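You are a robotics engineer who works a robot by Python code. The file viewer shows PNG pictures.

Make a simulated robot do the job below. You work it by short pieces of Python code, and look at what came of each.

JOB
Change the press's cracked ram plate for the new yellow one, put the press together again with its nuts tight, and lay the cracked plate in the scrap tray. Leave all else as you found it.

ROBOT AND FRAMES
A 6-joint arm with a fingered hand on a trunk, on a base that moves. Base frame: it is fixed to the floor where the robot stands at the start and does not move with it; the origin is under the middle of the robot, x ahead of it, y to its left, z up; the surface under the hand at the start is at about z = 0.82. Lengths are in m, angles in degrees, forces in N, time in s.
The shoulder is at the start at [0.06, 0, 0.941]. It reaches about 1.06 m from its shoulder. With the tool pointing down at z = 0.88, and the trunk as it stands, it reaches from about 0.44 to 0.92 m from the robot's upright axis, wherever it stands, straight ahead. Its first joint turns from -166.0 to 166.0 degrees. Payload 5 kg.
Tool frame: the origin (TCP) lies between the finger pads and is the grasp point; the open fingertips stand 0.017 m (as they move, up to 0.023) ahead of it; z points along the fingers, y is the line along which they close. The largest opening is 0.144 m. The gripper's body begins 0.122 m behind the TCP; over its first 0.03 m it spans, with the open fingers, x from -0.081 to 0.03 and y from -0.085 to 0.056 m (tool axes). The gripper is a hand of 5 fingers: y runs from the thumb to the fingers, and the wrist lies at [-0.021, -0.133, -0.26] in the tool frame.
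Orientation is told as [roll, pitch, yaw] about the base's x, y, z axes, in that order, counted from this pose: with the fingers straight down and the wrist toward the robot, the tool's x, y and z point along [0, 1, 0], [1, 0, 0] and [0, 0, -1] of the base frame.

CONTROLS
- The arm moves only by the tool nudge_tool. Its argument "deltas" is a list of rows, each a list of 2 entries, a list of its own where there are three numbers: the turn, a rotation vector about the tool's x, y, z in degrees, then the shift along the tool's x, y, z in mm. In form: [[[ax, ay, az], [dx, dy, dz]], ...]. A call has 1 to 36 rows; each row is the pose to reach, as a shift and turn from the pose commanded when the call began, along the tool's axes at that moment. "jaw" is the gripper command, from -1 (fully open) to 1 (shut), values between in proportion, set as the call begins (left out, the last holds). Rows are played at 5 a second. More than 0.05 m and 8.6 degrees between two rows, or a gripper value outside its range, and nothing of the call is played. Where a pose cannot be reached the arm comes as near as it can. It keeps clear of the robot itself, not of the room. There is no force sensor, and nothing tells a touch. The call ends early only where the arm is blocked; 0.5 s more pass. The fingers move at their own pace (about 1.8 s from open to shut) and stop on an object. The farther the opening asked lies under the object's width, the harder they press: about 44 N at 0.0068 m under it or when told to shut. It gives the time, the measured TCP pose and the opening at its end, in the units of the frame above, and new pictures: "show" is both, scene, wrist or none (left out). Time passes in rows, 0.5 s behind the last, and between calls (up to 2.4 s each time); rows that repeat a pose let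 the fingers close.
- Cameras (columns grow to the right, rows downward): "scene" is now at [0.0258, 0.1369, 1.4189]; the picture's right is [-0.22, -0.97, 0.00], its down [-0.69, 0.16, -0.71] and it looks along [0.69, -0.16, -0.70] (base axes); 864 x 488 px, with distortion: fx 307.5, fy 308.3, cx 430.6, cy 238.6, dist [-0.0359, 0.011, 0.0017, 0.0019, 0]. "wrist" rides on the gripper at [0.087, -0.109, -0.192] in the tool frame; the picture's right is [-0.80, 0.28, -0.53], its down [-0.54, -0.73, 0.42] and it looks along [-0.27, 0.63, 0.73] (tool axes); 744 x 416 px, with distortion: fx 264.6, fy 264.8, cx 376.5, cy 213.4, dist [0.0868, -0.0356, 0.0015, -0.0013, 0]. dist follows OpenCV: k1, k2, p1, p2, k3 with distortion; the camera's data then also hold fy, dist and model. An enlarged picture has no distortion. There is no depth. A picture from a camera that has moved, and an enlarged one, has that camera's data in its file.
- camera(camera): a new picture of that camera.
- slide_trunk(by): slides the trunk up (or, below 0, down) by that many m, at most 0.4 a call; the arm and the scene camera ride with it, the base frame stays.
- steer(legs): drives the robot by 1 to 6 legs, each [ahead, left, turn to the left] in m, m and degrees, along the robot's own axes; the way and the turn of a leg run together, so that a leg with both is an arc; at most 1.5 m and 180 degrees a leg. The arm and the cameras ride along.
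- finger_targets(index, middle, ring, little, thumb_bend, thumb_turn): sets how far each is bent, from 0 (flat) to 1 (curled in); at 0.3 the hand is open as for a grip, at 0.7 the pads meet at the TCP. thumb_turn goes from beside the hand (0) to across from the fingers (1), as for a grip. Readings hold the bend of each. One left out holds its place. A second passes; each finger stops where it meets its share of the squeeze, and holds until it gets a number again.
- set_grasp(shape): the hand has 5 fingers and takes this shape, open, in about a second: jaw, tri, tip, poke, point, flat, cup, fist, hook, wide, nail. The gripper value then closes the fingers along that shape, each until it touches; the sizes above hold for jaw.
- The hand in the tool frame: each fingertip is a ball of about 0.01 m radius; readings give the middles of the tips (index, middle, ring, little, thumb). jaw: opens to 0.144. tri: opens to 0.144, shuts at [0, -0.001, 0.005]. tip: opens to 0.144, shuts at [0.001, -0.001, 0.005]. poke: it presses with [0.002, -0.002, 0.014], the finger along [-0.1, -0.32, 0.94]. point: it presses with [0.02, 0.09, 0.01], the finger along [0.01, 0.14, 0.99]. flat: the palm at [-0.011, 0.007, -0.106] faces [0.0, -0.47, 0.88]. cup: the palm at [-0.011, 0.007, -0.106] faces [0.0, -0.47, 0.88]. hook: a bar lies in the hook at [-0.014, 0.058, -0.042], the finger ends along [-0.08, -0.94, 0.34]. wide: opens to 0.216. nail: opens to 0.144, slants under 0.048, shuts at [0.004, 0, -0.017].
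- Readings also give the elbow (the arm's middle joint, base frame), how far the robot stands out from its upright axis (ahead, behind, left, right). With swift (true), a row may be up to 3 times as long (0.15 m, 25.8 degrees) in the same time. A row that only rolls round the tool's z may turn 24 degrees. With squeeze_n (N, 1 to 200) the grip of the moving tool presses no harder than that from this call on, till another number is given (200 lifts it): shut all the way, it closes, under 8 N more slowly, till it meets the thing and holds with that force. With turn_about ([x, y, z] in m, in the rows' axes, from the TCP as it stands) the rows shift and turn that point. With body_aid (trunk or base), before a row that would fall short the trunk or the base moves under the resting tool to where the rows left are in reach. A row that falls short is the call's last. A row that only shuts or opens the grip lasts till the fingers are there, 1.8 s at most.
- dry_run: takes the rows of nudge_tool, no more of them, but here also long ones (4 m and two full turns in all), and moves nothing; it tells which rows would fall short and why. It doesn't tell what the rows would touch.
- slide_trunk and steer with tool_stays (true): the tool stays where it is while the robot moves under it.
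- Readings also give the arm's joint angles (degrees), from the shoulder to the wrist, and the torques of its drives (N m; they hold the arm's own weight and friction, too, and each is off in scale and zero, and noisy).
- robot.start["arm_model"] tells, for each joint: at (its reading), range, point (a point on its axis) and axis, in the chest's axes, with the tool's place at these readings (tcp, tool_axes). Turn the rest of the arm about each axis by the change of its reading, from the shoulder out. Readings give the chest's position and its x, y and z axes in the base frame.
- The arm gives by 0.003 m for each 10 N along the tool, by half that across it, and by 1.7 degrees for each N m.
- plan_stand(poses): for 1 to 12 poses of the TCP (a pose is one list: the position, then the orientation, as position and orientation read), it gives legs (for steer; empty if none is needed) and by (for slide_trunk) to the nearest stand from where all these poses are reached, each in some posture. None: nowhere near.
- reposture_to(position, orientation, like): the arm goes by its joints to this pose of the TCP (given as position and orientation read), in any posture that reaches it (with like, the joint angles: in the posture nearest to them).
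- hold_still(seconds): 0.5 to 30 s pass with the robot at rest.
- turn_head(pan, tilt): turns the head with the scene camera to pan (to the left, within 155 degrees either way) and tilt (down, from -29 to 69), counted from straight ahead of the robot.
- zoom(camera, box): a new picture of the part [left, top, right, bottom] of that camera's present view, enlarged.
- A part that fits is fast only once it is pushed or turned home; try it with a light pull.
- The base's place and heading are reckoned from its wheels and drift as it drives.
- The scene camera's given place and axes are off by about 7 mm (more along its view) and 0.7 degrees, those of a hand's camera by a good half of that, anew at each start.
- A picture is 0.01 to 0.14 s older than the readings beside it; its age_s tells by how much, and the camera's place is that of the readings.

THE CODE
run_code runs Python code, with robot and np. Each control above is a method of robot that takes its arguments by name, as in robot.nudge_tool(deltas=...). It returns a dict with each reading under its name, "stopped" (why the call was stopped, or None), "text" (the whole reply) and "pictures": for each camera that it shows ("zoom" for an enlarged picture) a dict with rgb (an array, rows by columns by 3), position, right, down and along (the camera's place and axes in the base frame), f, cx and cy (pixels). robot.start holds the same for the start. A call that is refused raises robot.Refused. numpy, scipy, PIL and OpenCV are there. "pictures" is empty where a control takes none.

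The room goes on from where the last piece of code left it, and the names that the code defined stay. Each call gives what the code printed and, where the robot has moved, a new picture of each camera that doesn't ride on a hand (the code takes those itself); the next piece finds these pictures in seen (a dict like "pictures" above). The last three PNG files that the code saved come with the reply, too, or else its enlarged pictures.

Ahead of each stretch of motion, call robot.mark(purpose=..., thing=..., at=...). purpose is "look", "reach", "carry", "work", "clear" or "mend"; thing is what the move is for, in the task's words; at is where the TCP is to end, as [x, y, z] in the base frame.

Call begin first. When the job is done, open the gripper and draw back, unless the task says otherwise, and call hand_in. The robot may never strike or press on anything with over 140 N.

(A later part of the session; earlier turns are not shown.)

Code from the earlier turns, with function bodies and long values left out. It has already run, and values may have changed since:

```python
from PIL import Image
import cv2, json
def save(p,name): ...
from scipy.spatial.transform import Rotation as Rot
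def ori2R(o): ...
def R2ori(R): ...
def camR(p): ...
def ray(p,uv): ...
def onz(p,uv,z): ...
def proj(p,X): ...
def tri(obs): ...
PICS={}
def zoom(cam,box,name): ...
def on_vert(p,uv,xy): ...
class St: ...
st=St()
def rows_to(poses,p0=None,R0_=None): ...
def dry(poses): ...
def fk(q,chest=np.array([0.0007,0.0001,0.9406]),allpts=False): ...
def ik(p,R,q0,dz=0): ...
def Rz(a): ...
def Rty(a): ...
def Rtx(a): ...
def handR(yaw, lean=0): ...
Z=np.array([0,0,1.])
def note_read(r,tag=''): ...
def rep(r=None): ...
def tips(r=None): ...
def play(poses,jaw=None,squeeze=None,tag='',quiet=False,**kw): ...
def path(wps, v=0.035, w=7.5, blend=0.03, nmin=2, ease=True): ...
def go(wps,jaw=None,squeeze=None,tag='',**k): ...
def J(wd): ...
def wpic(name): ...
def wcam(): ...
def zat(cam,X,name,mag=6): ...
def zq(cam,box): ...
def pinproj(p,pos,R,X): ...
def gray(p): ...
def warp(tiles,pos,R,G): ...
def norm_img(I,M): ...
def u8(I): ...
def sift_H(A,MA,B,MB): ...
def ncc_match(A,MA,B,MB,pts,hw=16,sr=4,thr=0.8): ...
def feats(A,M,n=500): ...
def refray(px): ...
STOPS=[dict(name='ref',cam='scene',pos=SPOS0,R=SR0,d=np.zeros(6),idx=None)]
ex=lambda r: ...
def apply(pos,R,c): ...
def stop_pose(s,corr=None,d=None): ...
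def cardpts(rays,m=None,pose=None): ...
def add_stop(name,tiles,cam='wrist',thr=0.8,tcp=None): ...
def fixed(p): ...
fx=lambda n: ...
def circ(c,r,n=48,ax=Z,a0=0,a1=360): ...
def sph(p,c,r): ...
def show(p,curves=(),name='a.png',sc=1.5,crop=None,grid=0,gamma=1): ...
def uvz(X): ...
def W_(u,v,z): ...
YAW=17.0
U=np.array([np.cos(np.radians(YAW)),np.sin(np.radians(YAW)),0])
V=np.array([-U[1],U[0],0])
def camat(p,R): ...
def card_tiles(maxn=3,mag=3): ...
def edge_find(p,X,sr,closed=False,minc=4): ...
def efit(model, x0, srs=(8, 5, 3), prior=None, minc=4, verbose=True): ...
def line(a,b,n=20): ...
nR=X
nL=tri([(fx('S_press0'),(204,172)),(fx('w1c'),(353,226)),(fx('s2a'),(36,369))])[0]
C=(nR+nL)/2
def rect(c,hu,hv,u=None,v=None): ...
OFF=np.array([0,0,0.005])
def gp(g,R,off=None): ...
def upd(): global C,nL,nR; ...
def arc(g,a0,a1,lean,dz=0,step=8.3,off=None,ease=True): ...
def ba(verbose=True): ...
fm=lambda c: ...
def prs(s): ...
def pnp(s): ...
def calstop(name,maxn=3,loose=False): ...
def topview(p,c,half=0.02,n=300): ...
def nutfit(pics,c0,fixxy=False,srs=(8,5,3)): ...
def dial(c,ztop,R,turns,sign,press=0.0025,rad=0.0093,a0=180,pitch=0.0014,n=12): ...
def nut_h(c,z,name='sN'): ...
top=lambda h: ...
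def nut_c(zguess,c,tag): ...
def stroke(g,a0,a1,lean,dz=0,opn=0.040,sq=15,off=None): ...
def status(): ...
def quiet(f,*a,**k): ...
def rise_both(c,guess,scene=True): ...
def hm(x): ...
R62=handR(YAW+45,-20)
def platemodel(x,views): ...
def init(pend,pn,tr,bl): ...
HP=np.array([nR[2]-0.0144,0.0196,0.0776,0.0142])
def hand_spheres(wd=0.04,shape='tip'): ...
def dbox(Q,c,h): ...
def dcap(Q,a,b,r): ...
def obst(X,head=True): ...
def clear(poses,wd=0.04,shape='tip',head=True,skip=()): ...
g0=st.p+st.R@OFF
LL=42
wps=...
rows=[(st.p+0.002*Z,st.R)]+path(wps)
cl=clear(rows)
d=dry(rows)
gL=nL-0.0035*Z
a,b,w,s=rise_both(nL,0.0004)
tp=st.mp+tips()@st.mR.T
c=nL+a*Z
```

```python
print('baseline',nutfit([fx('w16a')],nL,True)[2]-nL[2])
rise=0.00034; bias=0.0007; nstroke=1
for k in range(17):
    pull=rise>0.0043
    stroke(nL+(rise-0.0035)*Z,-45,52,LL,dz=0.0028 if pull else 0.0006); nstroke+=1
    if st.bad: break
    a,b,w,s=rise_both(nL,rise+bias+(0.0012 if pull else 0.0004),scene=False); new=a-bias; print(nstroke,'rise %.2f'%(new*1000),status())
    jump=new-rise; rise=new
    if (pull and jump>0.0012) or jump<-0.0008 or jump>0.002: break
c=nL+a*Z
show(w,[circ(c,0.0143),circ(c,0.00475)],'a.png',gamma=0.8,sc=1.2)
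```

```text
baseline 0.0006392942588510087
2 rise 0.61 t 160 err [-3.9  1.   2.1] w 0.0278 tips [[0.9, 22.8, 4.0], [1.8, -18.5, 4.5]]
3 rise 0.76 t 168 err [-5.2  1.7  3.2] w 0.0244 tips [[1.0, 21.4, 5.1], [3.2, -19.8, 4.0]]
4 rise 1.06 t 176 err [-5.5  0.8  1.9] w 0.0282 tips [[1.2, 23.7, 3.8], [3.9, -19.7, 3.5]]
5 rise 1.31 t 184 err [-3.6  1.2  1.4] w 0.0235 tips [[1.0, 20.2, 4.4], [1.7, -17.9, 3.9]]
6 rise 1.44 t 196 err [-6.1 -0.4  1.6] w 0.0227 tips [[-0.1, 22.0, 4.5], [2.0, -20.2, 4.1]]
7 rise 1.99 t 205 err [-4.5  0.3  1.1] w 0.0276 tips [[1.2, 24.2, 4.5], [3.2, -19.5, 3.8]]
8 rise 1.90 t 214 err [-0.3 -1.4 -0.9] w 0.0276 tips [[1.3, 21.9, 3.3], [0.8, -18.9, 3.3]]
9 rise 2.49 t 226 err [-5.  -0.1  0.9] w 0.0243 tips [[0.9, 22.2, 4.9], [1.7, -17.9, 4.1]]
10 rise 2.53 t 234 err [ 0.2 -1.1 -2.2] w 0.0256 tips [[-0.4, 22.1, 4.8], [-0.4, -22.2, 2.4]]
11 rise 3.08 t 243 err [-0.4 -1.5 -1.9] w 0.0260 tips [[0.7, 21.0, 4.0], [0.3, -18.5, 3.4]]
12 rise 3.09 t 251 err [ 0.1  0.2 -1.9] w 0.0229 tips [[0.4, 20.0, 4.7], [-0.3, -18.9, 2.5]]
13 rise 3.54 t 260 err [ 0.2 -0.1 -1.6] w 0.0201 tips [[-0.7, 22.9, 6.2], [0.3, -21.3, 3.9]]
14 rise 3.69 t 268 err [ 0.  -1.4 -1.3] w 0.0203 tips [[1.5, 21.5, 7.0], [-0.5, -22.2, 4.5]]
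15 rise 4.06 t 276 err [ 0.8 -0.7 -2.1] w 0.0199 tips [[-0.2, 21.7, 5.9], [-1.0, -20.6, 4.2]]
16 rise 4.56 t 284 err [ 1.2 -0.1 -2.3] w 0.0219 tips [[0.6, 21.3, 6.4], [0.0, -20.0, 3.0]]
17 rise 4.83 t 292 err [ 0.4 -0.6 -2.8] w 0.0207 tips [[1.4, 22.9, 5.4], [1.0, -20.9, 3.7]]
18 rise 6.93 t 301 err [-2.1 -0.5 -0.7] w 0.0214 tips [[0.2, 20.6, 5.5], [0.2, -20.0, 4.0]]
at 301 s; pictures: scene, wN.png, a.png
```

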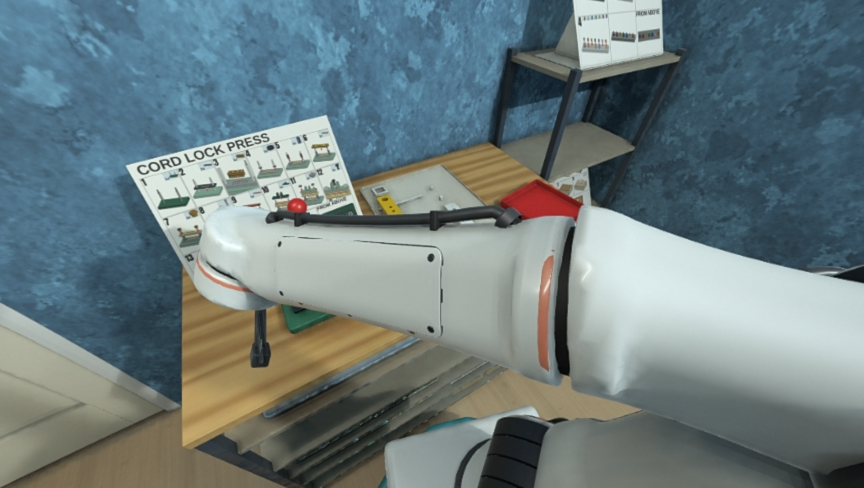

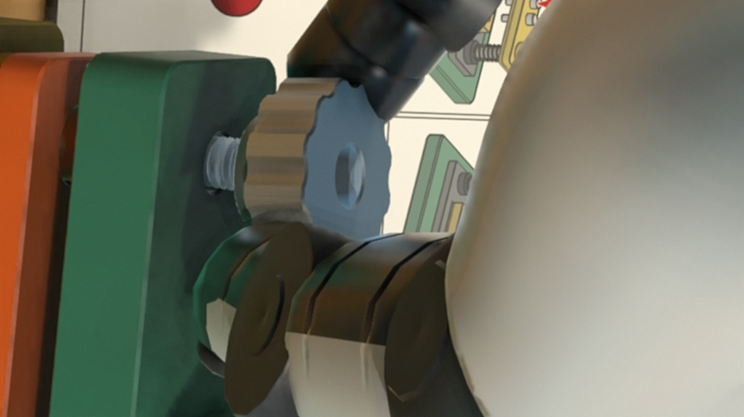

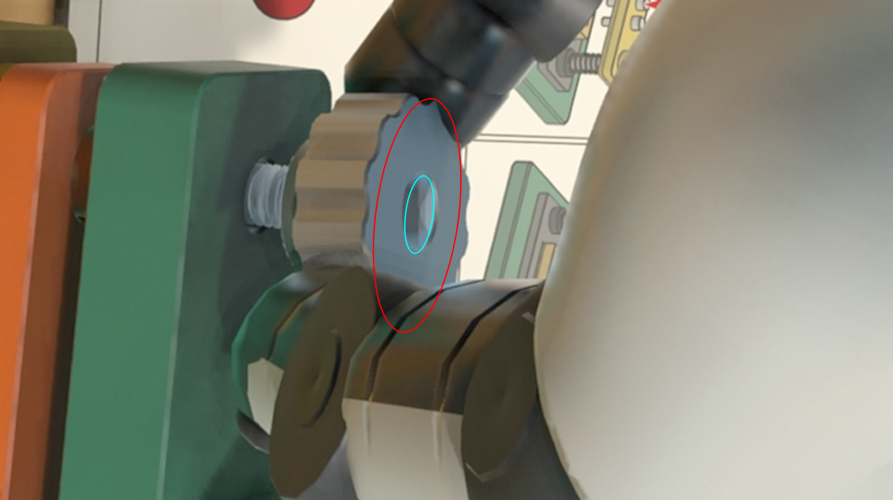

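```python
def seq(*parts):
    # chain several path pieces without stopping; each part: (waypoints, kwargs)
    p_,R_=st.p.copy(),st.R.copy(); rows=[]
    for wps,k in parts:
        rows+=path(wps,**k); st.p,st.R=rows[-1][0].copy(),rows[-1][1].copy()
    st.p,st.R=p_,R_; return rows
NUTL_REST=W_(0.520,0.280,0.820)
RL=handR(YAW+42,LL); g0=st.p+st.R@OFF
rows=seq(([gp(g0+0.008*Z,st.R)],dict(v=0.004,ease=False)),
         ([gp(g0+0.02*Z+0.004*V,st.R),gp(g0+0.018*Z+0.075*V,RL),gp(NUTL_REST+0.09*Z,RL),gp(NUTL_REST+0.022*Z,RL)],dict(v=0.028,blend=0.02)),
         ([gp(NUTL_REST+0.0125*Z,RL)],dict(v=0.0035,ease=False)))
d=dry(rows); print(clear(rows,0.025),d[:150]); assert d.startswith('every')
robot.mark(purpose='carry',thing='left nut of the press',at=[float(x) for x in rows[-1][0]])
play(rows); print(status(),st.r['joint torques'])
calstop('w17',2,loose=True)
c=st.mp+st.mR@OFF+0.003*Z
w=fixed(zat('wrist',c,'w17a',5)); c2=np.r_[c[:2],0.8345]
show(w,[circ(c2,0.0143),circ(c2-0.0144*Z,0.0095)],'a.png',gamma=0.8,sc=1.2)
```

```text
{'rod': (30, 2), 'ears': (10, 0), 'head': (10, 0), 'table': (1, 16)} every row is in reach
fingertips at the last pose, as now bent (base frame): [[0.425, 0.437, 0.831], [0.371, 0.442, 0.905], [0.379, 0.434, 0.929], [0.
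t 304.8 pos [0.4127, 0.4221, 0.8366] ori [-41.9, 0.1, 59.2] w 0.0203 | err mm [0.2 0.6 0.4] deg [-0.03  0.14  0.2 ] stopped: None
t 305 err [0.2 0.6 0.4] w 0.0203 tips [[0.2, 20.6, 5.5], [0.2, -20.0, 4.0]] [-0.22, -26.92, 0.35, -21.15, -1.64, 0.28, 0.12]
card not in view
at 305 s; pictures: scene, w17a.png, a.png
```

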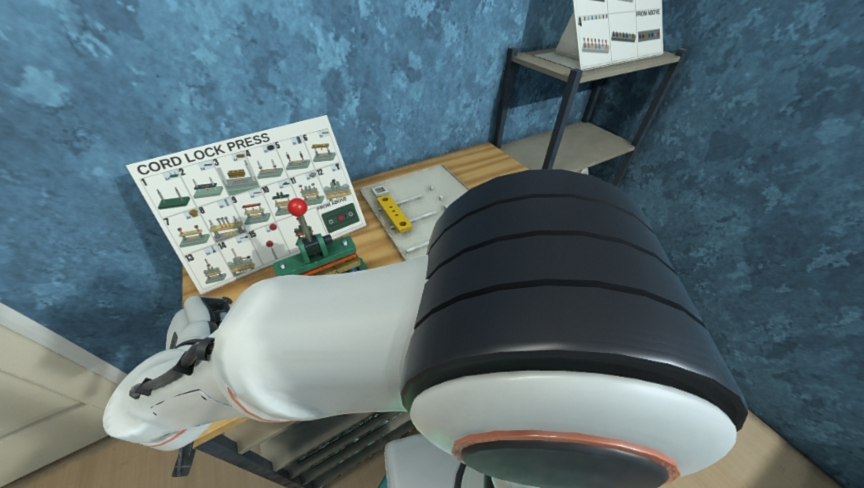

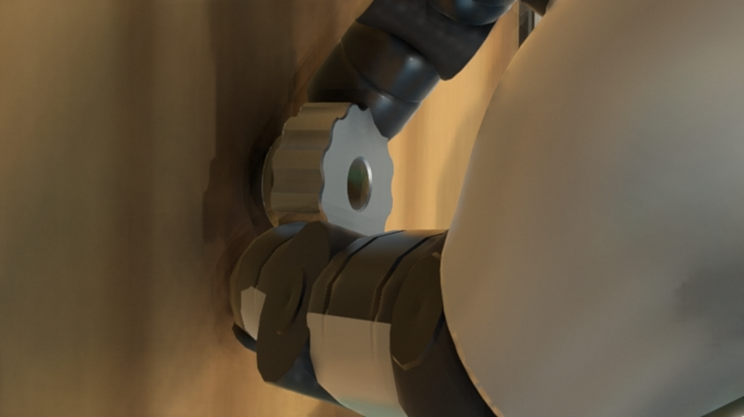

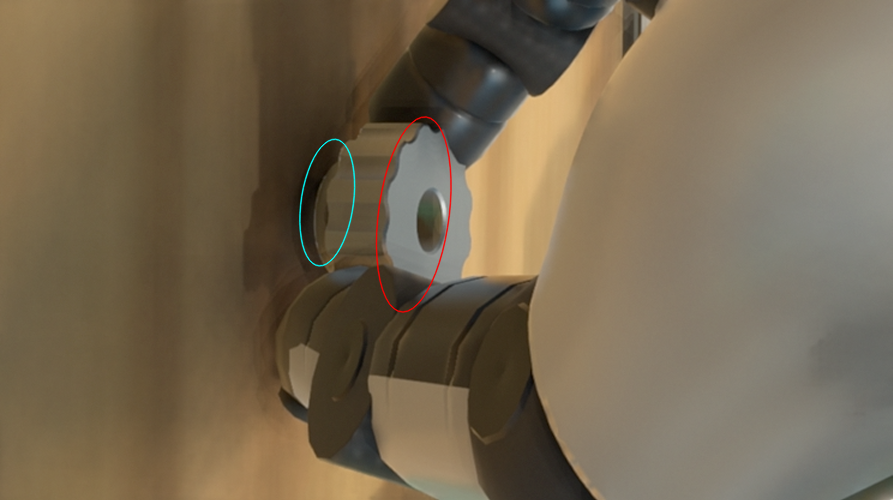

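```python
play([(st.p-0.0018*Z,st.R)]); print(st.r['joint torques'])
robot.mark(purpose='clear',thing='left nut of the press',at=[float(x) for x in st.p])
play([(st.p,st.R)],jaw=J(0.042)); print(status())
w=fixed(zat('wrist',c,'w18a',5))
def cardcrop(box,sc=4,tiles=None):
    x0,y0,x1,y1=box; xx,yy=np.meshgrid(np.arange(x0,x1,1/sc),np.arange(y0,y1,1/sc)); G=cardpts(refray(np.stack([xx,yy],-1)))
    best=None
    for s in STOPS:
        for t in s.get('tiles',[]) or []:
            if s['idx'] is None: continue
            p,R=stop_pose(s); uv=pinproj(t,p,R,G[[0,0,-1,-1],[0,-1,0,-1]]); H,Wd=t['rgb'].shape[:2]
            if (uv>0).all() and (uv[:,0]<Wd).all() and (uv[:,1]<H).all():
                ar=cv2.contourArea(uv[[0,1,3,2]].astype(np.float32))
                if best is None or ar>best[0]: best=(ar,t,p,R)
    _,t,p,R=best; uv=pinproj(t,p,R,G).astype(np.float32)
    return cv2.remap(t['rgb'],uv[...,0],uv[...,1],cv2.INTER_CUBIC)
ims=[cardcrop(b,5) for b in ((1015,330,1075,390),(305,330,365,390),(125,330,185,390),(840,330,900,390))]
Image.fromarray(np.hstack(ims)).save('b.png')
Image.fromarray(np.hstack([cardcrop((190,405,365,565),3),cardcrop((900,405,1075,565),3)])).save('c.png')
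```

```text
t 305.1 pos [0.4126, 0.4221, 0.8365] ori [-42.1, 0.0, 59.1] w 0.0206 | err mm [0.1 0.6 2.1] deg [-0.05 -0.09  0.1 ] stopped: None
[-0.74, -22.86, 0.31, -18.21, -0.9, -0.08, 0.45]
t 306.6 pos [0.4133, 0.4212, 0.8359] ori [-42.2, 0.0, 59.2] w 0.0494 | err mm [ 0.8 -0.3  1.5] deg [-0.1  -0.17  0.2 ] stopped: None
t 307 err [ 0.8 -0.3  1.5] w 0.0494 tips [[0.0, 34.9, 5.1], [-0.4, -33.3, 4.2]]
at 307 s; pictures: scene, w18a.png, b.png, c.png
```

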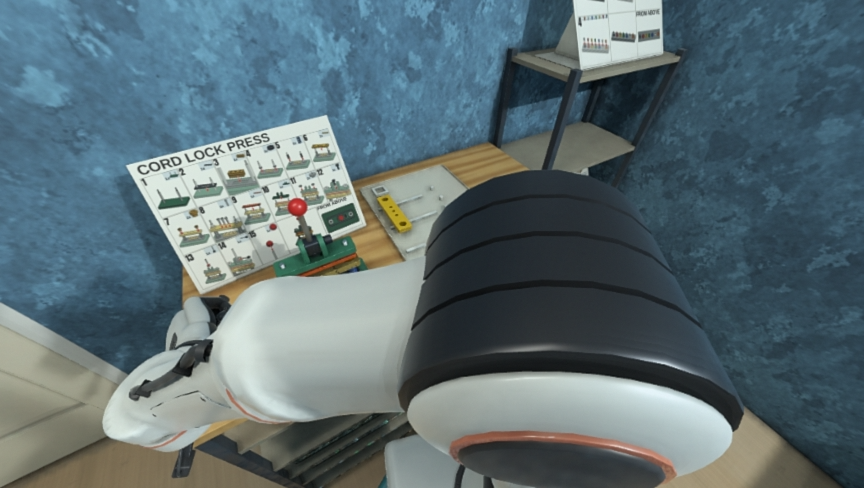

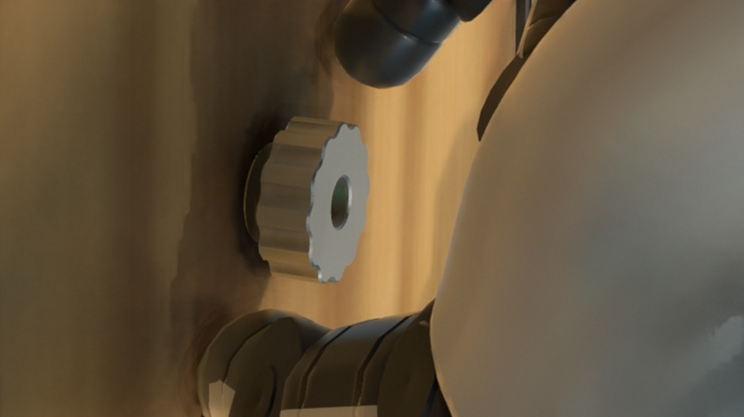

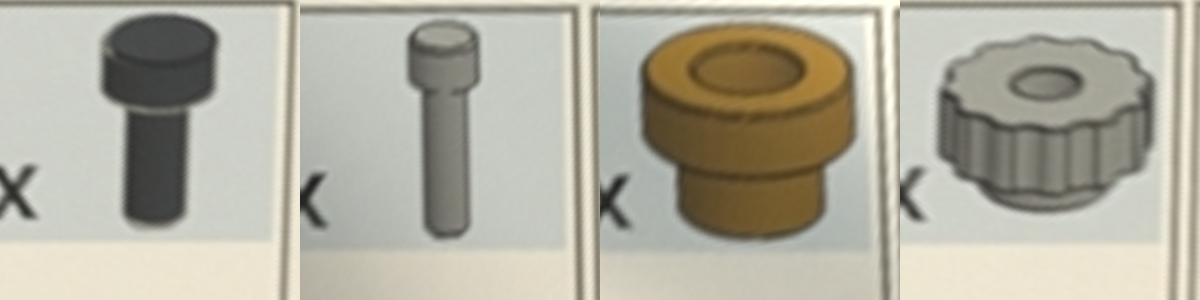

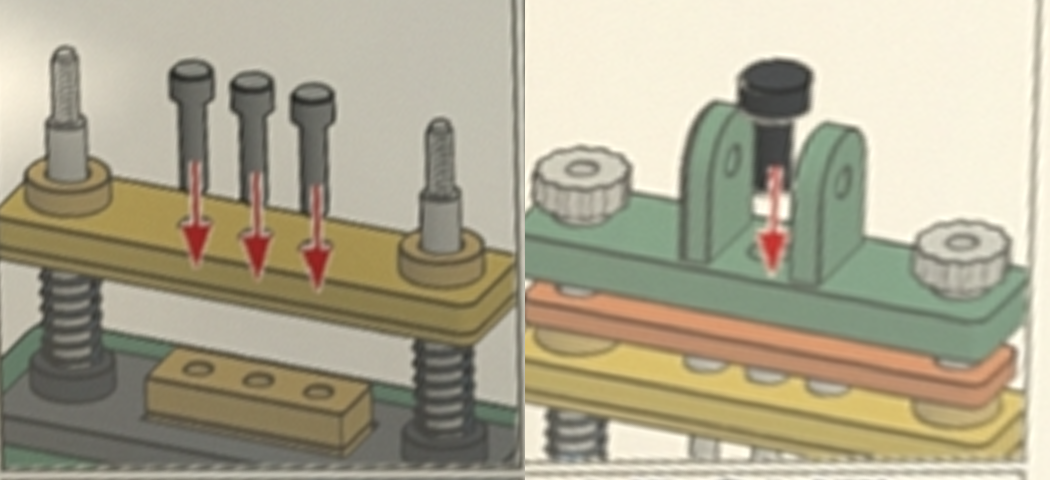

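```python
NUTL=nutfit([fx('w18a')],np.r_[NUTL_REST[:2],0.8345],srs=(14,8,4)); print(NUTL,NUTL_REST)
OT=np.array([-0.002,0,0.005])
for lean in (-12,-15,-18):
    for d in (0.018,0.022,0.026,0.03):
        print(lean,d,clear([gp(np.r_[C[:2],0.9495]-d*V,handR(YAW,lean),OT)],0.045,'tri',skip=('head',)))
# bar holes and rails from the scene picture
s=fx('s16near'); zb=0.8375
X,e=tri([(fx('s0d'),(421,74)),(fx('w0c'),(514,110))]); print('big',uvz(X))
def barm(x): 
    return [(p,circ(W_(x[0],x[1],x[2]),x[3],30)) for p in (s,fx('s0d'),fx('w0c'))]
xb=efit(barm,np.r_[uvz(X),0.0067],srs=(5,3)); print(xb)
print('rail end top',uvz(tri([(fx('s0d'),(114,246)),(fx('w0c'),(227,83))])[0]))
for top,bot in (((127,214),(131,226)),((224,353),(227,366)),((620,249),(617,270))):
    for zt_ in (0.831,0.8375):
        X=onz(s,top,zt_); print(zt_,uvz(X),on_vert(s,bot,X)[0][2]-zt_)
show(s,[circ(W_(*xb[:3]),xb[3])],'a.png',sc=1.2,grid=50)
```

```text
[0.4167 0.4187 0.835 ] [0.4154 0.4198 0.82  ]
-12 0.018 {'knob': (-3, 0), 'rod': (11, 0), 'ears': (4, 0), 'pin': (14, 0), 'stack': (24, 0)}
-12 0.022 {'knob': (1, 0), 'rod': (15, 0), 'ears': (4, 0), 'pin': (18, 0), 'stack': (24, 0)}
-12 0.026 {'knob': (5, 0), 'rod': (18, 0), 'ears': (4, 0), 'pin': (21, 0), 'stack': (24, 0)}
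-12 0.03 {'knob': (8, 0), 'rod': (22, 0), 'ears': (5, 0), 'pin': (21, 0), 'stack': (24, 0)}
-15 0.018 {'knob': (3, 0), 'rod': (17, 0), 'ears': (4, 0), 'pin': (16, 0), 'stack': (24, 0)}
-15 0.022 {'knob': (7, 0), 'rod': (21, 0), 'ears': (4, 0), 'pin': (20, 0), 'stack': (24, 0)}
-15 0.026 {'knob': (11, 0), 'rod': (24, 0), 'ears': (4, 0), 'pin': (21, 0), 'stack': (24, 0)}
-15 0.03 {'knob': (14, 0), 'rod': (28, 0), 'ears': (5, 0), 'pin': (21, 0), 'stack': (24, 0)}
-18 0.018 {'knob': (9, 0), 'rod': (23, 0), 'ears': (4, 0), 'pin': (18, 0), 'stack': (23, 0)}
-18 0.022 {'knob': (13, 0), 'rod': (27, 0), 'ears': (4, 0), 'pin': (21, 0), 'stack': (23, 0)}
-18 0.026 {'knob': (17, 0), 'ears': (4, 0), 'pin': (21, 0), 'stack': (23, 0)}
-18 0.03 {'knob': (21, 0), 'ears': (5, 0), 'pin': (21, 0), 'stack': (23, 0)}
big [ 0.5906 -0.2883  0.8382]
fit: n 90 med|res| 0.24
[ 0.5893 -0.2868  0.8397  0.0066]
rail end top [ 0.5631 -0.097   0.8343]
0.831 [ 0.5626 -0.097   0.831 ] -0.007920127914837094
0.8375 [ 0.5571 -0.0945  0.8375] -0.007829564147129764
0.831 [ 0.4737 -0.0963  0.831 ] -0.008552671428555647
0.8375 [ 0.4691 -0.0938  0.8375] -0.008454874756978814
0.831 [ 0.439  -0.2731  0.831 ] -0.013498844750302053
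0.8375 [ 0.4348 -0.2686  0.8375] -0.013344490394737396
at 307 s; pictures: a.png
```

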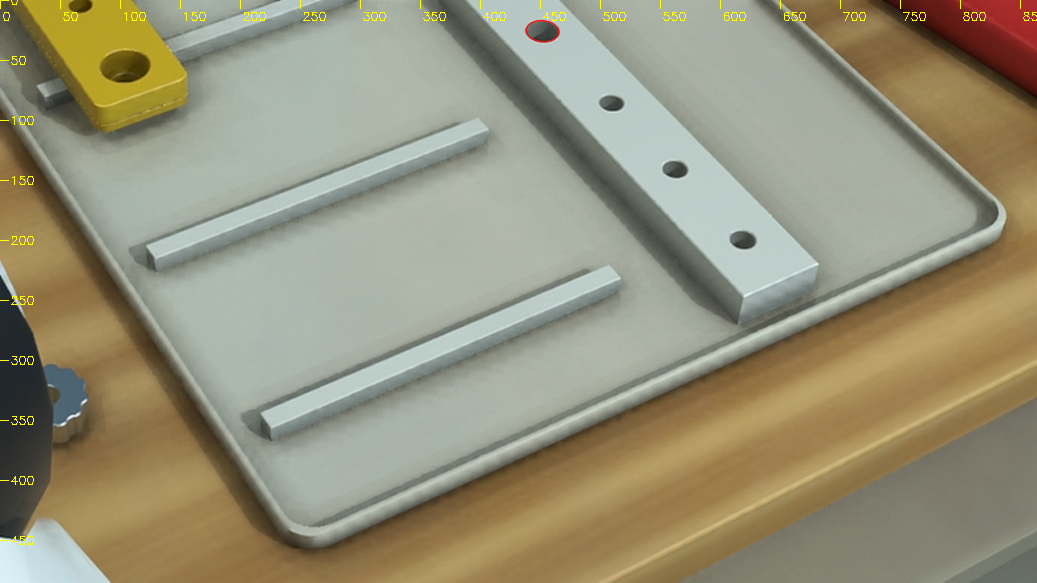

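```python
LH=-15; RH=handR(YAW,LH); gH=np.r_[C[:2],0.9492]-0.025*V
g0=st.p+st.R@OFF
wps=[gp(g0+0.06*Z,st.R),gp(W_(0.49,0.27,1.02),handR(YAW+25,36)),gp(W_(0.46,0.17,1.125),handR(YAW+10,20)),gp(W_(0.475,0.05,1.11),handR(YAW,-3)),gp(gH-0.035*V+0.06*Z,RH,OT)]
rows=path(wps); cl=clear(rows); d=dry(rows); print(len(rows),cl,d[:100]); assert d.startswith('every') and cl.get('knob',(30,))[0]>12
robot.mark(purpose='reach',thing='head of the press',at=[float(x) for x in gp(gH,RH,OT)[0]])
play(rows)
r=robot.set_grasp(shape='tri'); note_read(r); rep(); print(tips())
calstop('w19'); upd()
w=fixed(zat('wrist',np.r_[C[:2],0.96],'w19a',2.5))
cv=[rect(np.r_[C[:2],HP[0]],HP[1],HP[2]),circ(np.r_[nR[:2],0.965],0.003),circ(np.r_[nL[:2],0.965],0.003)]
show(w,cv,'a.png',gamma=0.8)
```

```text
19 {'knob': (27, 12), 'ears': (28, 18), 'pin': (23, 18), 'base': (28, 0), 'table': (11, 0)} every row is in reach
fingertips at the last pose, as now bent (base frame): [[0.531, 0.217, 1.009],
t 311.7 pos [0.499, 0.2072, 1.0134] ori [15.0, 0.1, 17.0] w 0.043 | err mm [ 1.1  0.9 -1.1] deg [-0.03  0.1   0.  ] stopped: None
t 312.6 pos [0.499, 0.2074, 1.0133] ori [15.0, 0.2, 17.0] w 0.136 | err mm [ 1.1  1.1 -1.2] deg [-0.06  0.19  0.  ] stopped: None
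[[ 0.011   0.0768  0.0065]
 [-0.0123  0.078   0.0062]
 [-0.0355 -0.0104 -0.0781]
 [-0.0516 -0.0118 -0.088 ]
 [-0.0002 -0.0801  0.0039]]
w19 card pts 357
scene [ 0.11  0.31 -0.16 -0.49  6.27 21.18] sd [0.08 0.09 0.06 1.13 1.16 1.32]
wrist [ 0.12  0.28 -0.17  2.31  5.34 -1.59] sd [0.05 0.05 0.05 0.34 0.37 0.65]
  w122 [ 0.13  0.04  0.02 -0.38  1.23  0.03] rms px 0.09 loose
  w19 [ 0.04  0.01  0.    0.04 -0.09 -0.3 ] rms px 0.08 
nR [0.4986 0.2039 0.9704] nL [0.4624 0.3223 0.9702] 0.1238017315990211 17.00780907034435
at 316 s; pictures: scene, w19a.png, a.png
```

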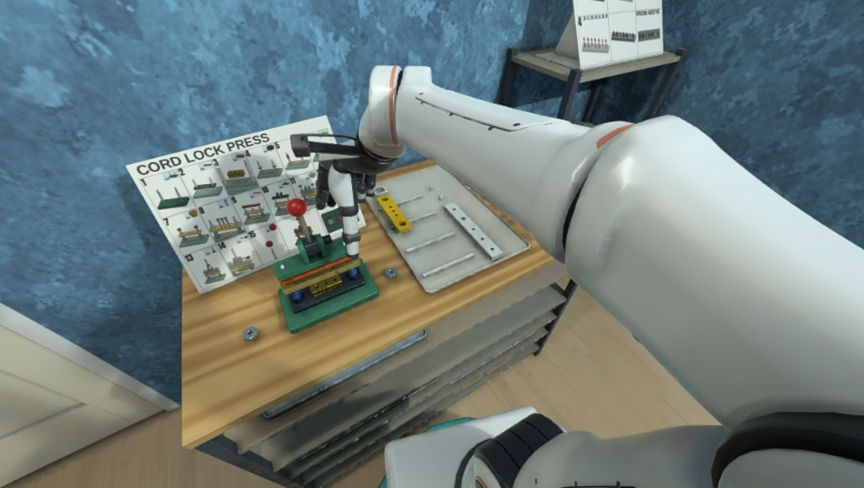

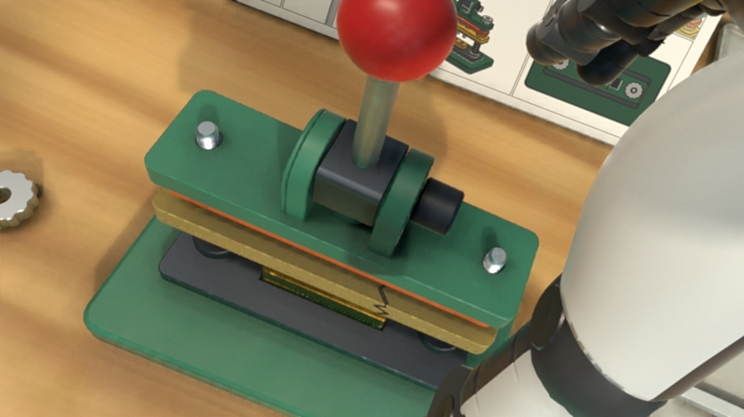

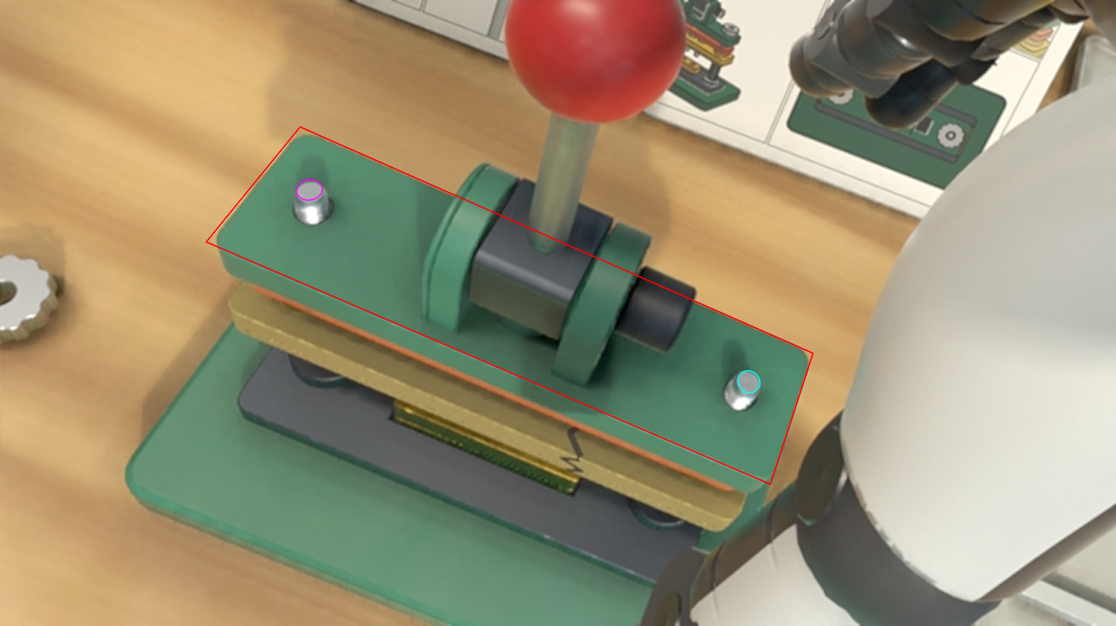

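```python
OT=np.array([-0.001,0,0.005])
go([gp(gH-0.008*V+0.025*Z,RH,OT),gp(gH,RH,OT)],jaw=J(0.056),v=0.012,blend=0.012)
tp=st.mp+tips()@st.mR.T; print([uvz(t-np.r_[C[:2],0]) for t in tp[[0,1,4]]])
play([(st.p,st.R)],jaw=1,squeeze=40)
tp=st.mp+tips()@st.mR.T; print([uvz(t-np.r_[C[:2],0]) for t in tp[[0,1,4]]])
calstop('w20',2,loose=True)
w=fixed(zat('wrist',np.r_[C[:2],0.97],'w20a',2.2)); s=fixed(zat('scene',np.r_[C[:2],0.98],'s20a',5))
show(w,cv+[sph(w,tp[0],.01),sph(w,tp[1],.01)],'a.png',gamma=0.8)
```

```text
t 319.7 pos [0.4886, 0.2376, 0.9531] ori [15.1, 0.2, 17.0] w 0.055 | err mm [ 0.7 -1.3 -1.2] deg [ 0.04  0.22 -0.  ] stopped: None
[array([ 0.0378, -0.014 ,  0.9506]), array([ 0.0386, -0.0365,  0.9445]), array([-0.0388, -0.0257,  0.9491])]
t 322.0 pos [0.4872, 0.2386, 0.952] ori [15.1, 0.1, 16.9] w 0.0319 | err mm [-0.7 -0.3 -2.3] deg [ 0.07  0.12 -0.1 ] stopped: None
[array([ 0.0273, -0.012 ,  0.9499]), array([ 0.0274, -0.0354,  0.9443]), array([-0.0275, -0.0243,  0.9469])]
w20 card pts 247
  w20 [ 0.06 -0.1  -0.01 -0.03 -0.07  0.06] rms px 0.08 loose
at 322 s; pictures: scene, w20a.png, s20a.png, a.png
```

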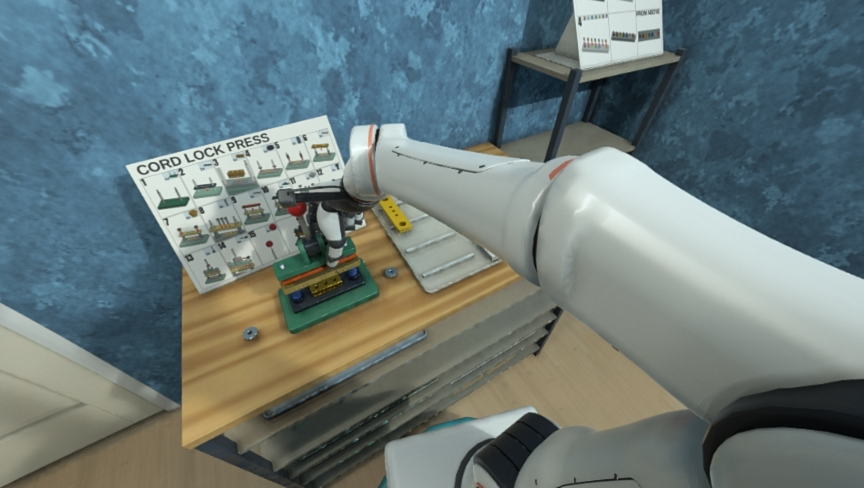

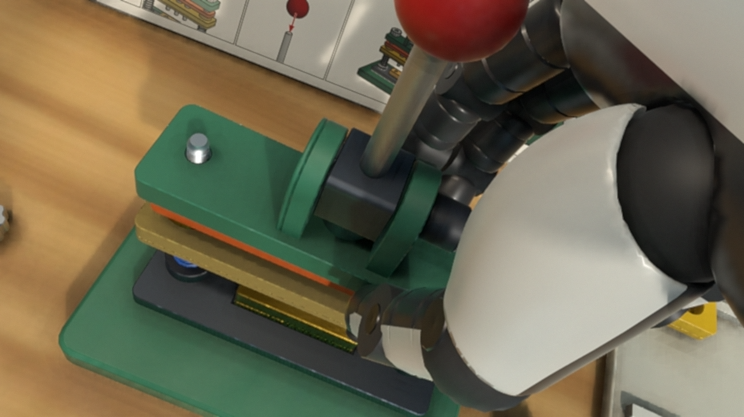

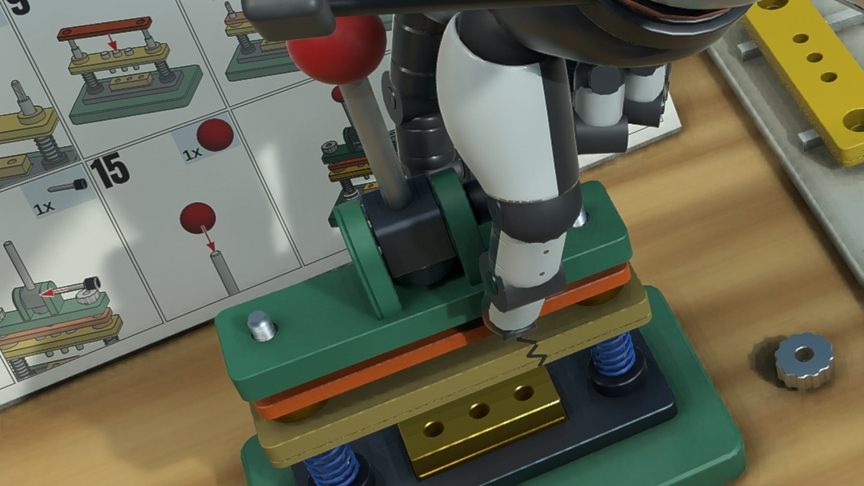

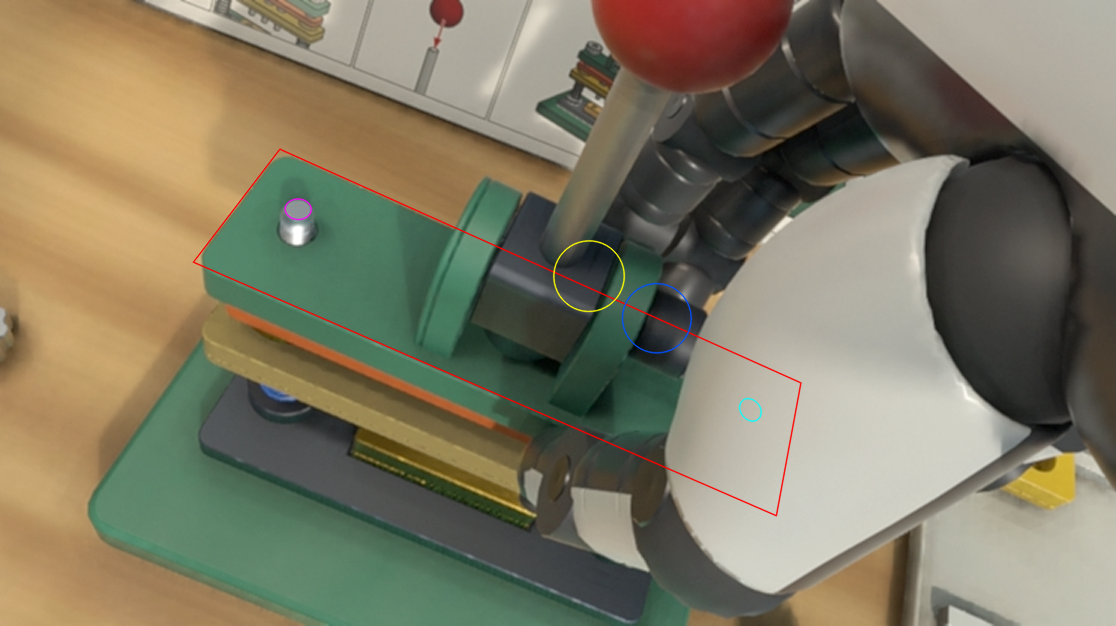

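```python
robot.mark(purpose='carry',thing='head of the press',at=[float(x) for x in gp(W_(0.5893,-0.2868-0.025,0.846),RH,OT)[0]])
HEADGRIP=(st.p.copy(),st.R.copy(),st.mp.copy(),st.mR.copy())
p_=st.p.copy(); play([(p_+d*Z,st.R) for d in (0.002,0.005,0.009,0.013)]); print(status(),st.r['joint torques'])
calstop('w21',2,loose=True)
w=fixed(zat('wrist',np.r_[C[:2],0.97]+0.025*V,'w21a',3)); s=fixed(zat('scene',np.r_[C[:2],0.99],'s21a',5))
BU=np.array([U,V,Z]).T
def T_(x,c0,B=None):
    # pose from 6 numbers: shift (world) and small turn about the part's own axes
    B=BU if B is None else B; return c0+x[:3],B@ex(x[3:6])
def seg(a,b,n=12): return line(a,b,n)
def lcirc(c,r,a0=0,a1=360,n=32):
    t=np.radians(np.linspace(a0,a1,n)); return np.array(c,float)+r*np.c_[np.cos(t),np.sin(t),0*t]
HS=0.0619
def head_curves(view):
    hu,hv,th=HP[1:]
    cs=[seg([-hu,0.0,0],[-hu,0.07,0]),seg([-hu,0.0,-th],[-hu,0.07,-th]),seg([hu,0.04,0],[hu,0.07,0]),seg([-0.013,hv,0],[0.013,hv,0])]
    if view=='scene': cs+=[seg([-hu,-0.05,0],[-hu,-0.07,0]),seg([-hu,-0.05,-th],[-hu,-0.07,-th]),seg([-0.013,-hv,0],[0.013,-hv,0])]
    else: cs+=[seg([-0.013,hv,-th],[0.013,hv,-th])]
    return cs
def fitpart(pairs,c0,B=None,srs=(10,6,3),prior=(0.005,)*3+(0.08,)*3,minc=2):
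    def model(x):
        c,R=T_(x,c0,B); return [(p,c+cv@R.T) for p,cs in pairs for cv in cs]
    x=efit(model,np.zeros(6),srs=srs,prior=np.array(prior),minc=minc); c,R=T_(x,c0,B)
    return c,R
def pp(c,R,ref=None,B=None): 
    print('pos uvz',(uvz(c)-(0 if ref is None else uvz(ref))).round(4),'tilt about u,v,z deg',np.degrees(Rot.from_matrix(BU.T@R@(np.eye(3) if B is None else B.T@BU)).as_rotvec()).round(2))
def prect(hu,hv,z=0): return np.array([[-hu,-hv,z],[hu,-hv,z],[hu,hv,z],[-hu,hv,z],[-hu,-hv,z]])
H0=np.r_[C[:2],HP[0]]
c0_,R0_=fitpart([(fx('w20a'),head_curves('w')),(fx('s20a'),head_curves('scene'))],H0); pp(c0_,R0_,H0)
hc,hR=fitpart([(w,head_curves('w')),(s,head_curves('scene'))],H0+(st.mp-HEADGRIP[2]),srs=(14,8,5,3)); pp(hc,hR,H0); print(uvz(st.mp-HEADGRIP[2]))
cvh=lambda c,R:[c+k@R.T for k in (prect(HP[1],HP[2]),prect(HP[1],HP[2],-HP[3]),lcirc([0,HS,0],0.0047),lcirc([0,-HS,0],0.0047))]
show(w,cvh(hc,hR),'a.png',gamma=0.8,sc=1.3); show(s,cvh(hc,hR),'b.png',gamma=0.8,sc=1.3)
```

```text
t 323.3 pos [0.487, 0.2399, 0.9636] ori [15.0, 0.3, 16.8] w 0.0297 | err mm [-0.9  1.  -3.7] deg [-0.09  0.29 -0.2 ] stopped: None
t 323 err [-0.9  1.  -3.7] w 0.0297 tips [[11.9, 24.5, 4.3], [0.3, -23.0, 2.8]] [1.28, -25.74, 0.35, -33.7, 1.61, -2.18, 0.06]
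w21 card pts 279
  w21 [ 0.1   0.03 -0.04  0.12  0.56  0.53] rms px 0.08 loose
fit: n 140 med|res| 0.19
pos uvz [-0.     -0.     -0.0004] tilt about u,v,z deg [ 0.03  0.32 -0.  ]
fit: n 93 med|res| 0.37
pos uvz [-0.0027  0.0017  0.0118] tilt about u,v,z deg [-1.38  0.68  1.32]
[0.0002 0.0013 0.0116]
at 323 s; pictures: scene, s21a.png, a.png, b.png
```

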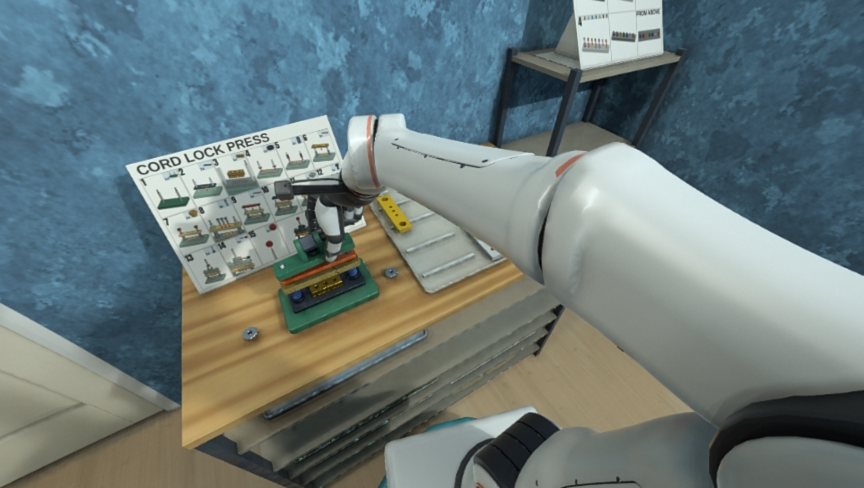

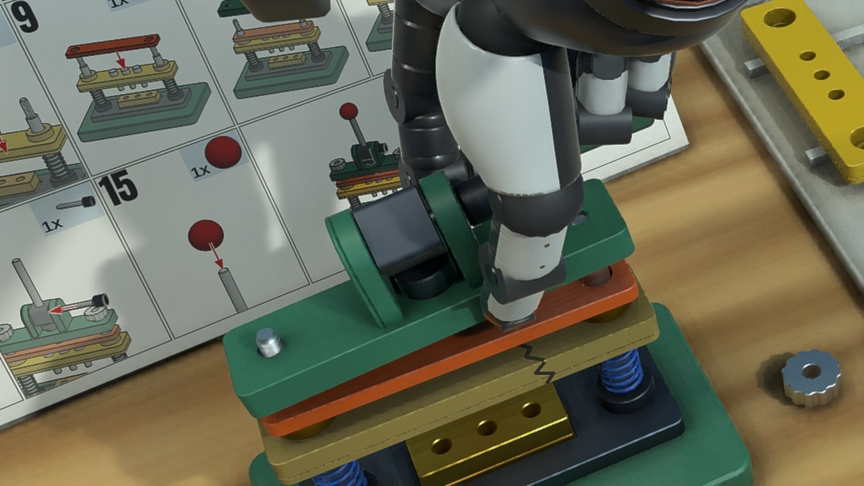

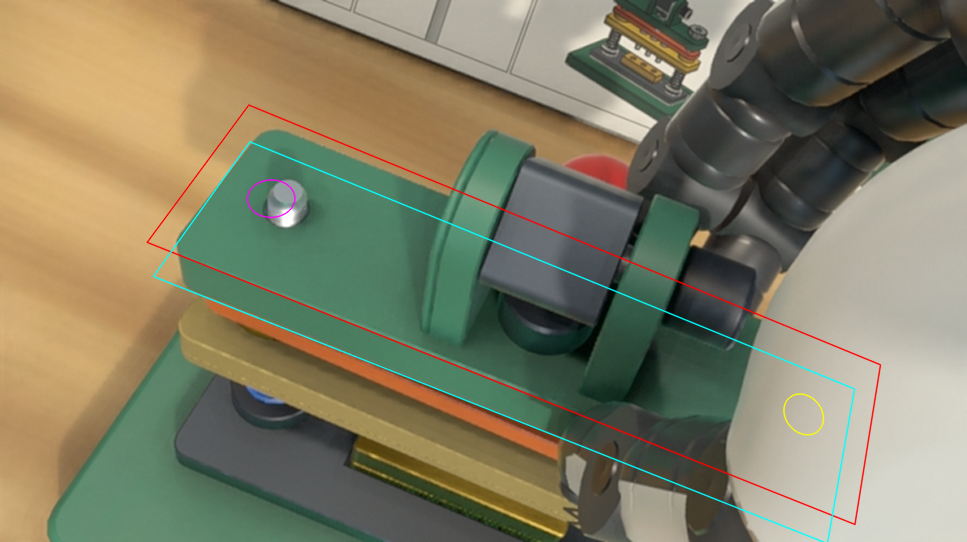

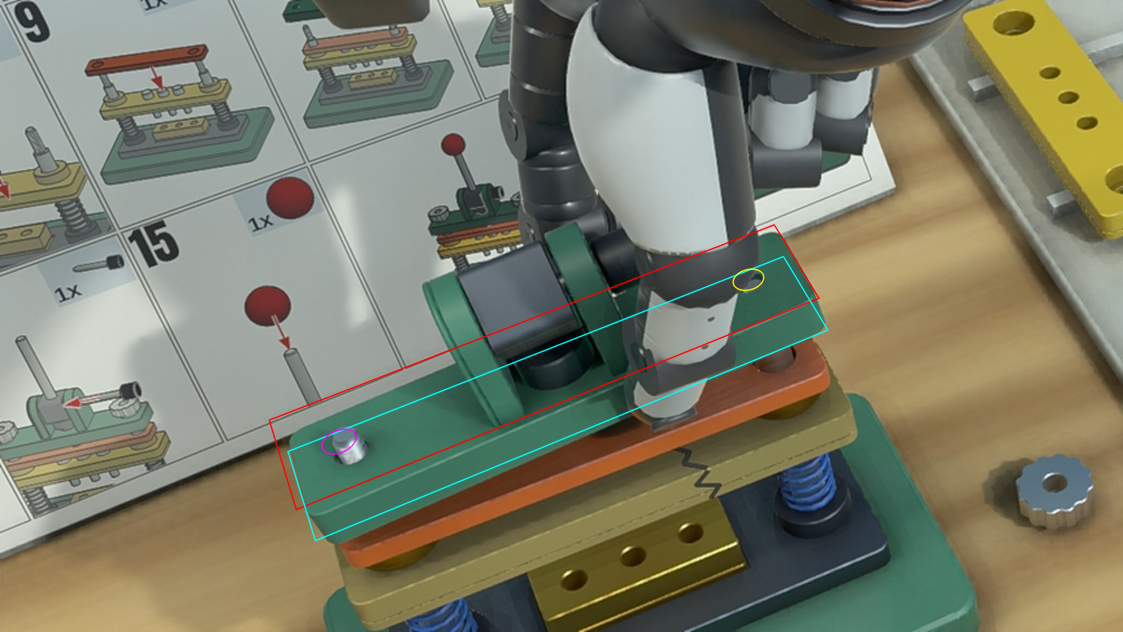

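```python
wpic('w21'); zat('wrist',np.r_[C[:2],0.98]+0.01*U,'w21b',6); zat('scene',np.r_[C[:2],0.98],'s21b',6)
def fitpart(pairs,c0,B=None,srs=(10,6,3),prior=(0.005,)*3+(0.08,)*3,minc=2):
    def model(x):
        c,R=T_(x,c0,B); return [(p,c+cv@R.T) for p,cs in pairs for cv in cs]
    x=efit(model,np.zeros(6),srs=srs,prior=np.array(prior),minc=minc); return T_(x,c0,B)
hc,hR=fitpart([(w,head_curves('w')),(s,head_curves('scene'))],H0+0.0085*Z,BU@ex([np.radians(-6),0,0]),srs=(14,8,5,3)); pp(hc,hR,H0)
show(s,cvh(hc,hR),'b.png',gamma=0.8,sc=1.3); save(PICS['w21'],'a.png'); show(fx('w21b'),[],'c.png',gamma=0.6,sc=1.3)
```

```text
fit: n 138 med|res| 0.23
pos uvz [0.0005 0.0009 0.0055] tilt about u,v,z deg [-5.12  3.64 -0.24]
at 323 s; pictures: b.png, a.png, c.png
```

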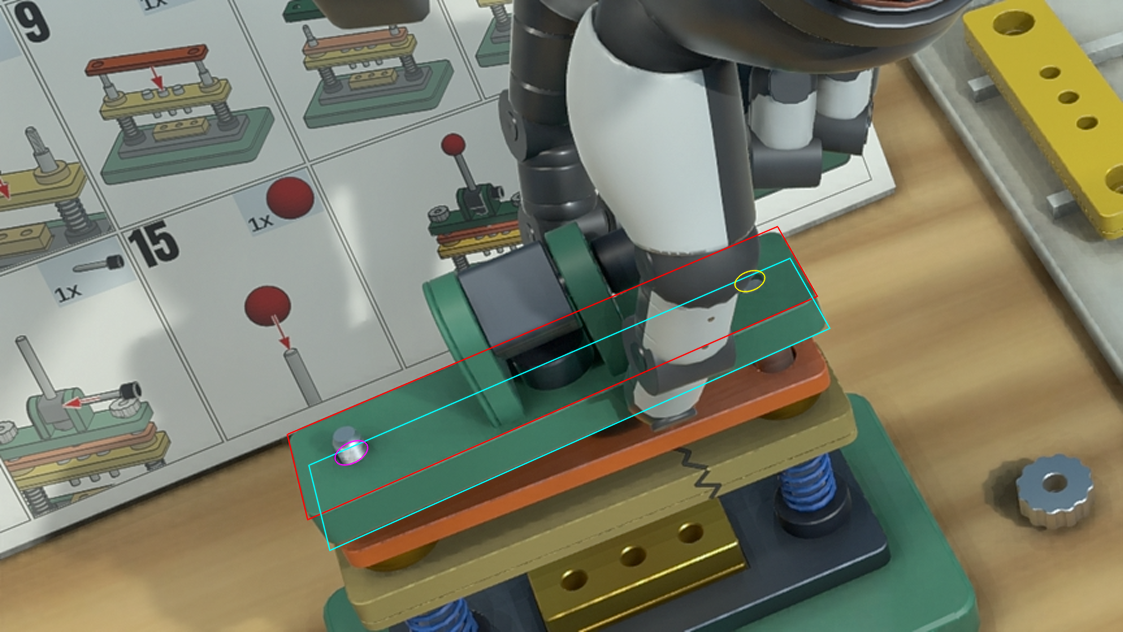

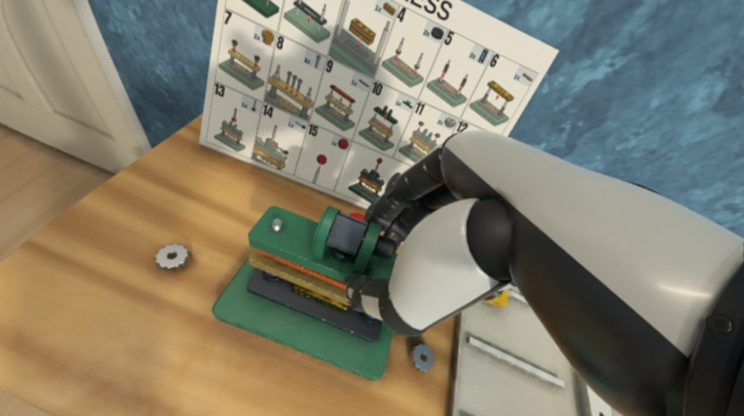

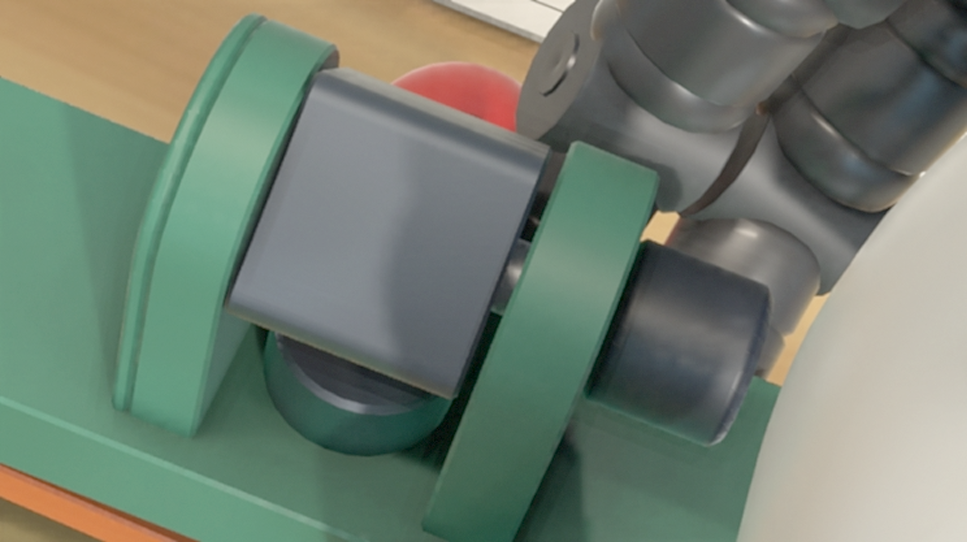

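```python
robot.mark(purpose='mend',thing='head of the press',at=[float(x) for x in HEADGRIP[0]])
p_=HEADGRIP[0]; play([(p_+d*Z,st.R) for d in (0.010,0.006,0.003,0.0005,-0.001)]); print(status(),st.r['joint torques'])
calstop('w22',2,loose=True)
w=fixed(zat('wrist',np.r_[C[:2],0.97]+0.025*V,'w22a',3)); s=fixed(zat('scene',np.r_[C[:2],0.97],'s22a',5))
hc,hR=fitpart([(w,head_curves('w')),(s,head_curves('scene'))],H0+0.001*Z,BU,srs=(14,8,5,3)); pp(hc,hR,H0)
show(w,cvh(hc,hR),'a.png',gamma=0.8,sc=1.2); show(s,cvh(hc,hR),'b.png',gamma=0.8,sc=1.2)
```

```text
t 324.6 pos [0.4888, 0.2386, 0.9586] ori [15.6, -0.5, 16.7] w 0.0264 | err mm [ 0.9 -0.3  5.3] deg [ 0.72 -0.3  -0.3 ] stopped: None
t 325 err [ 0.9 -0.3  5.3] w 0.0264 tips [[13.2, 23.8, 5.2], [0.3, -23.0, 2.8]] [0.4, -13.52, 0.19, -19.24, -0.22, -0.88, -0.64]
w22 card pts 293
  w22 [-0.01 -0.07 -0.05  0.61 -1.01  0.4 ] rms px 0.07 loose
fit: n 139 med|res| 0.23
pos uvz [ 0.0012  0.0001 -0.0002] tilt about u,v,z deg [-0.12  5.9   0.12]
at 329 s; pictures: scene, s22a.png, a.png, b.png
```

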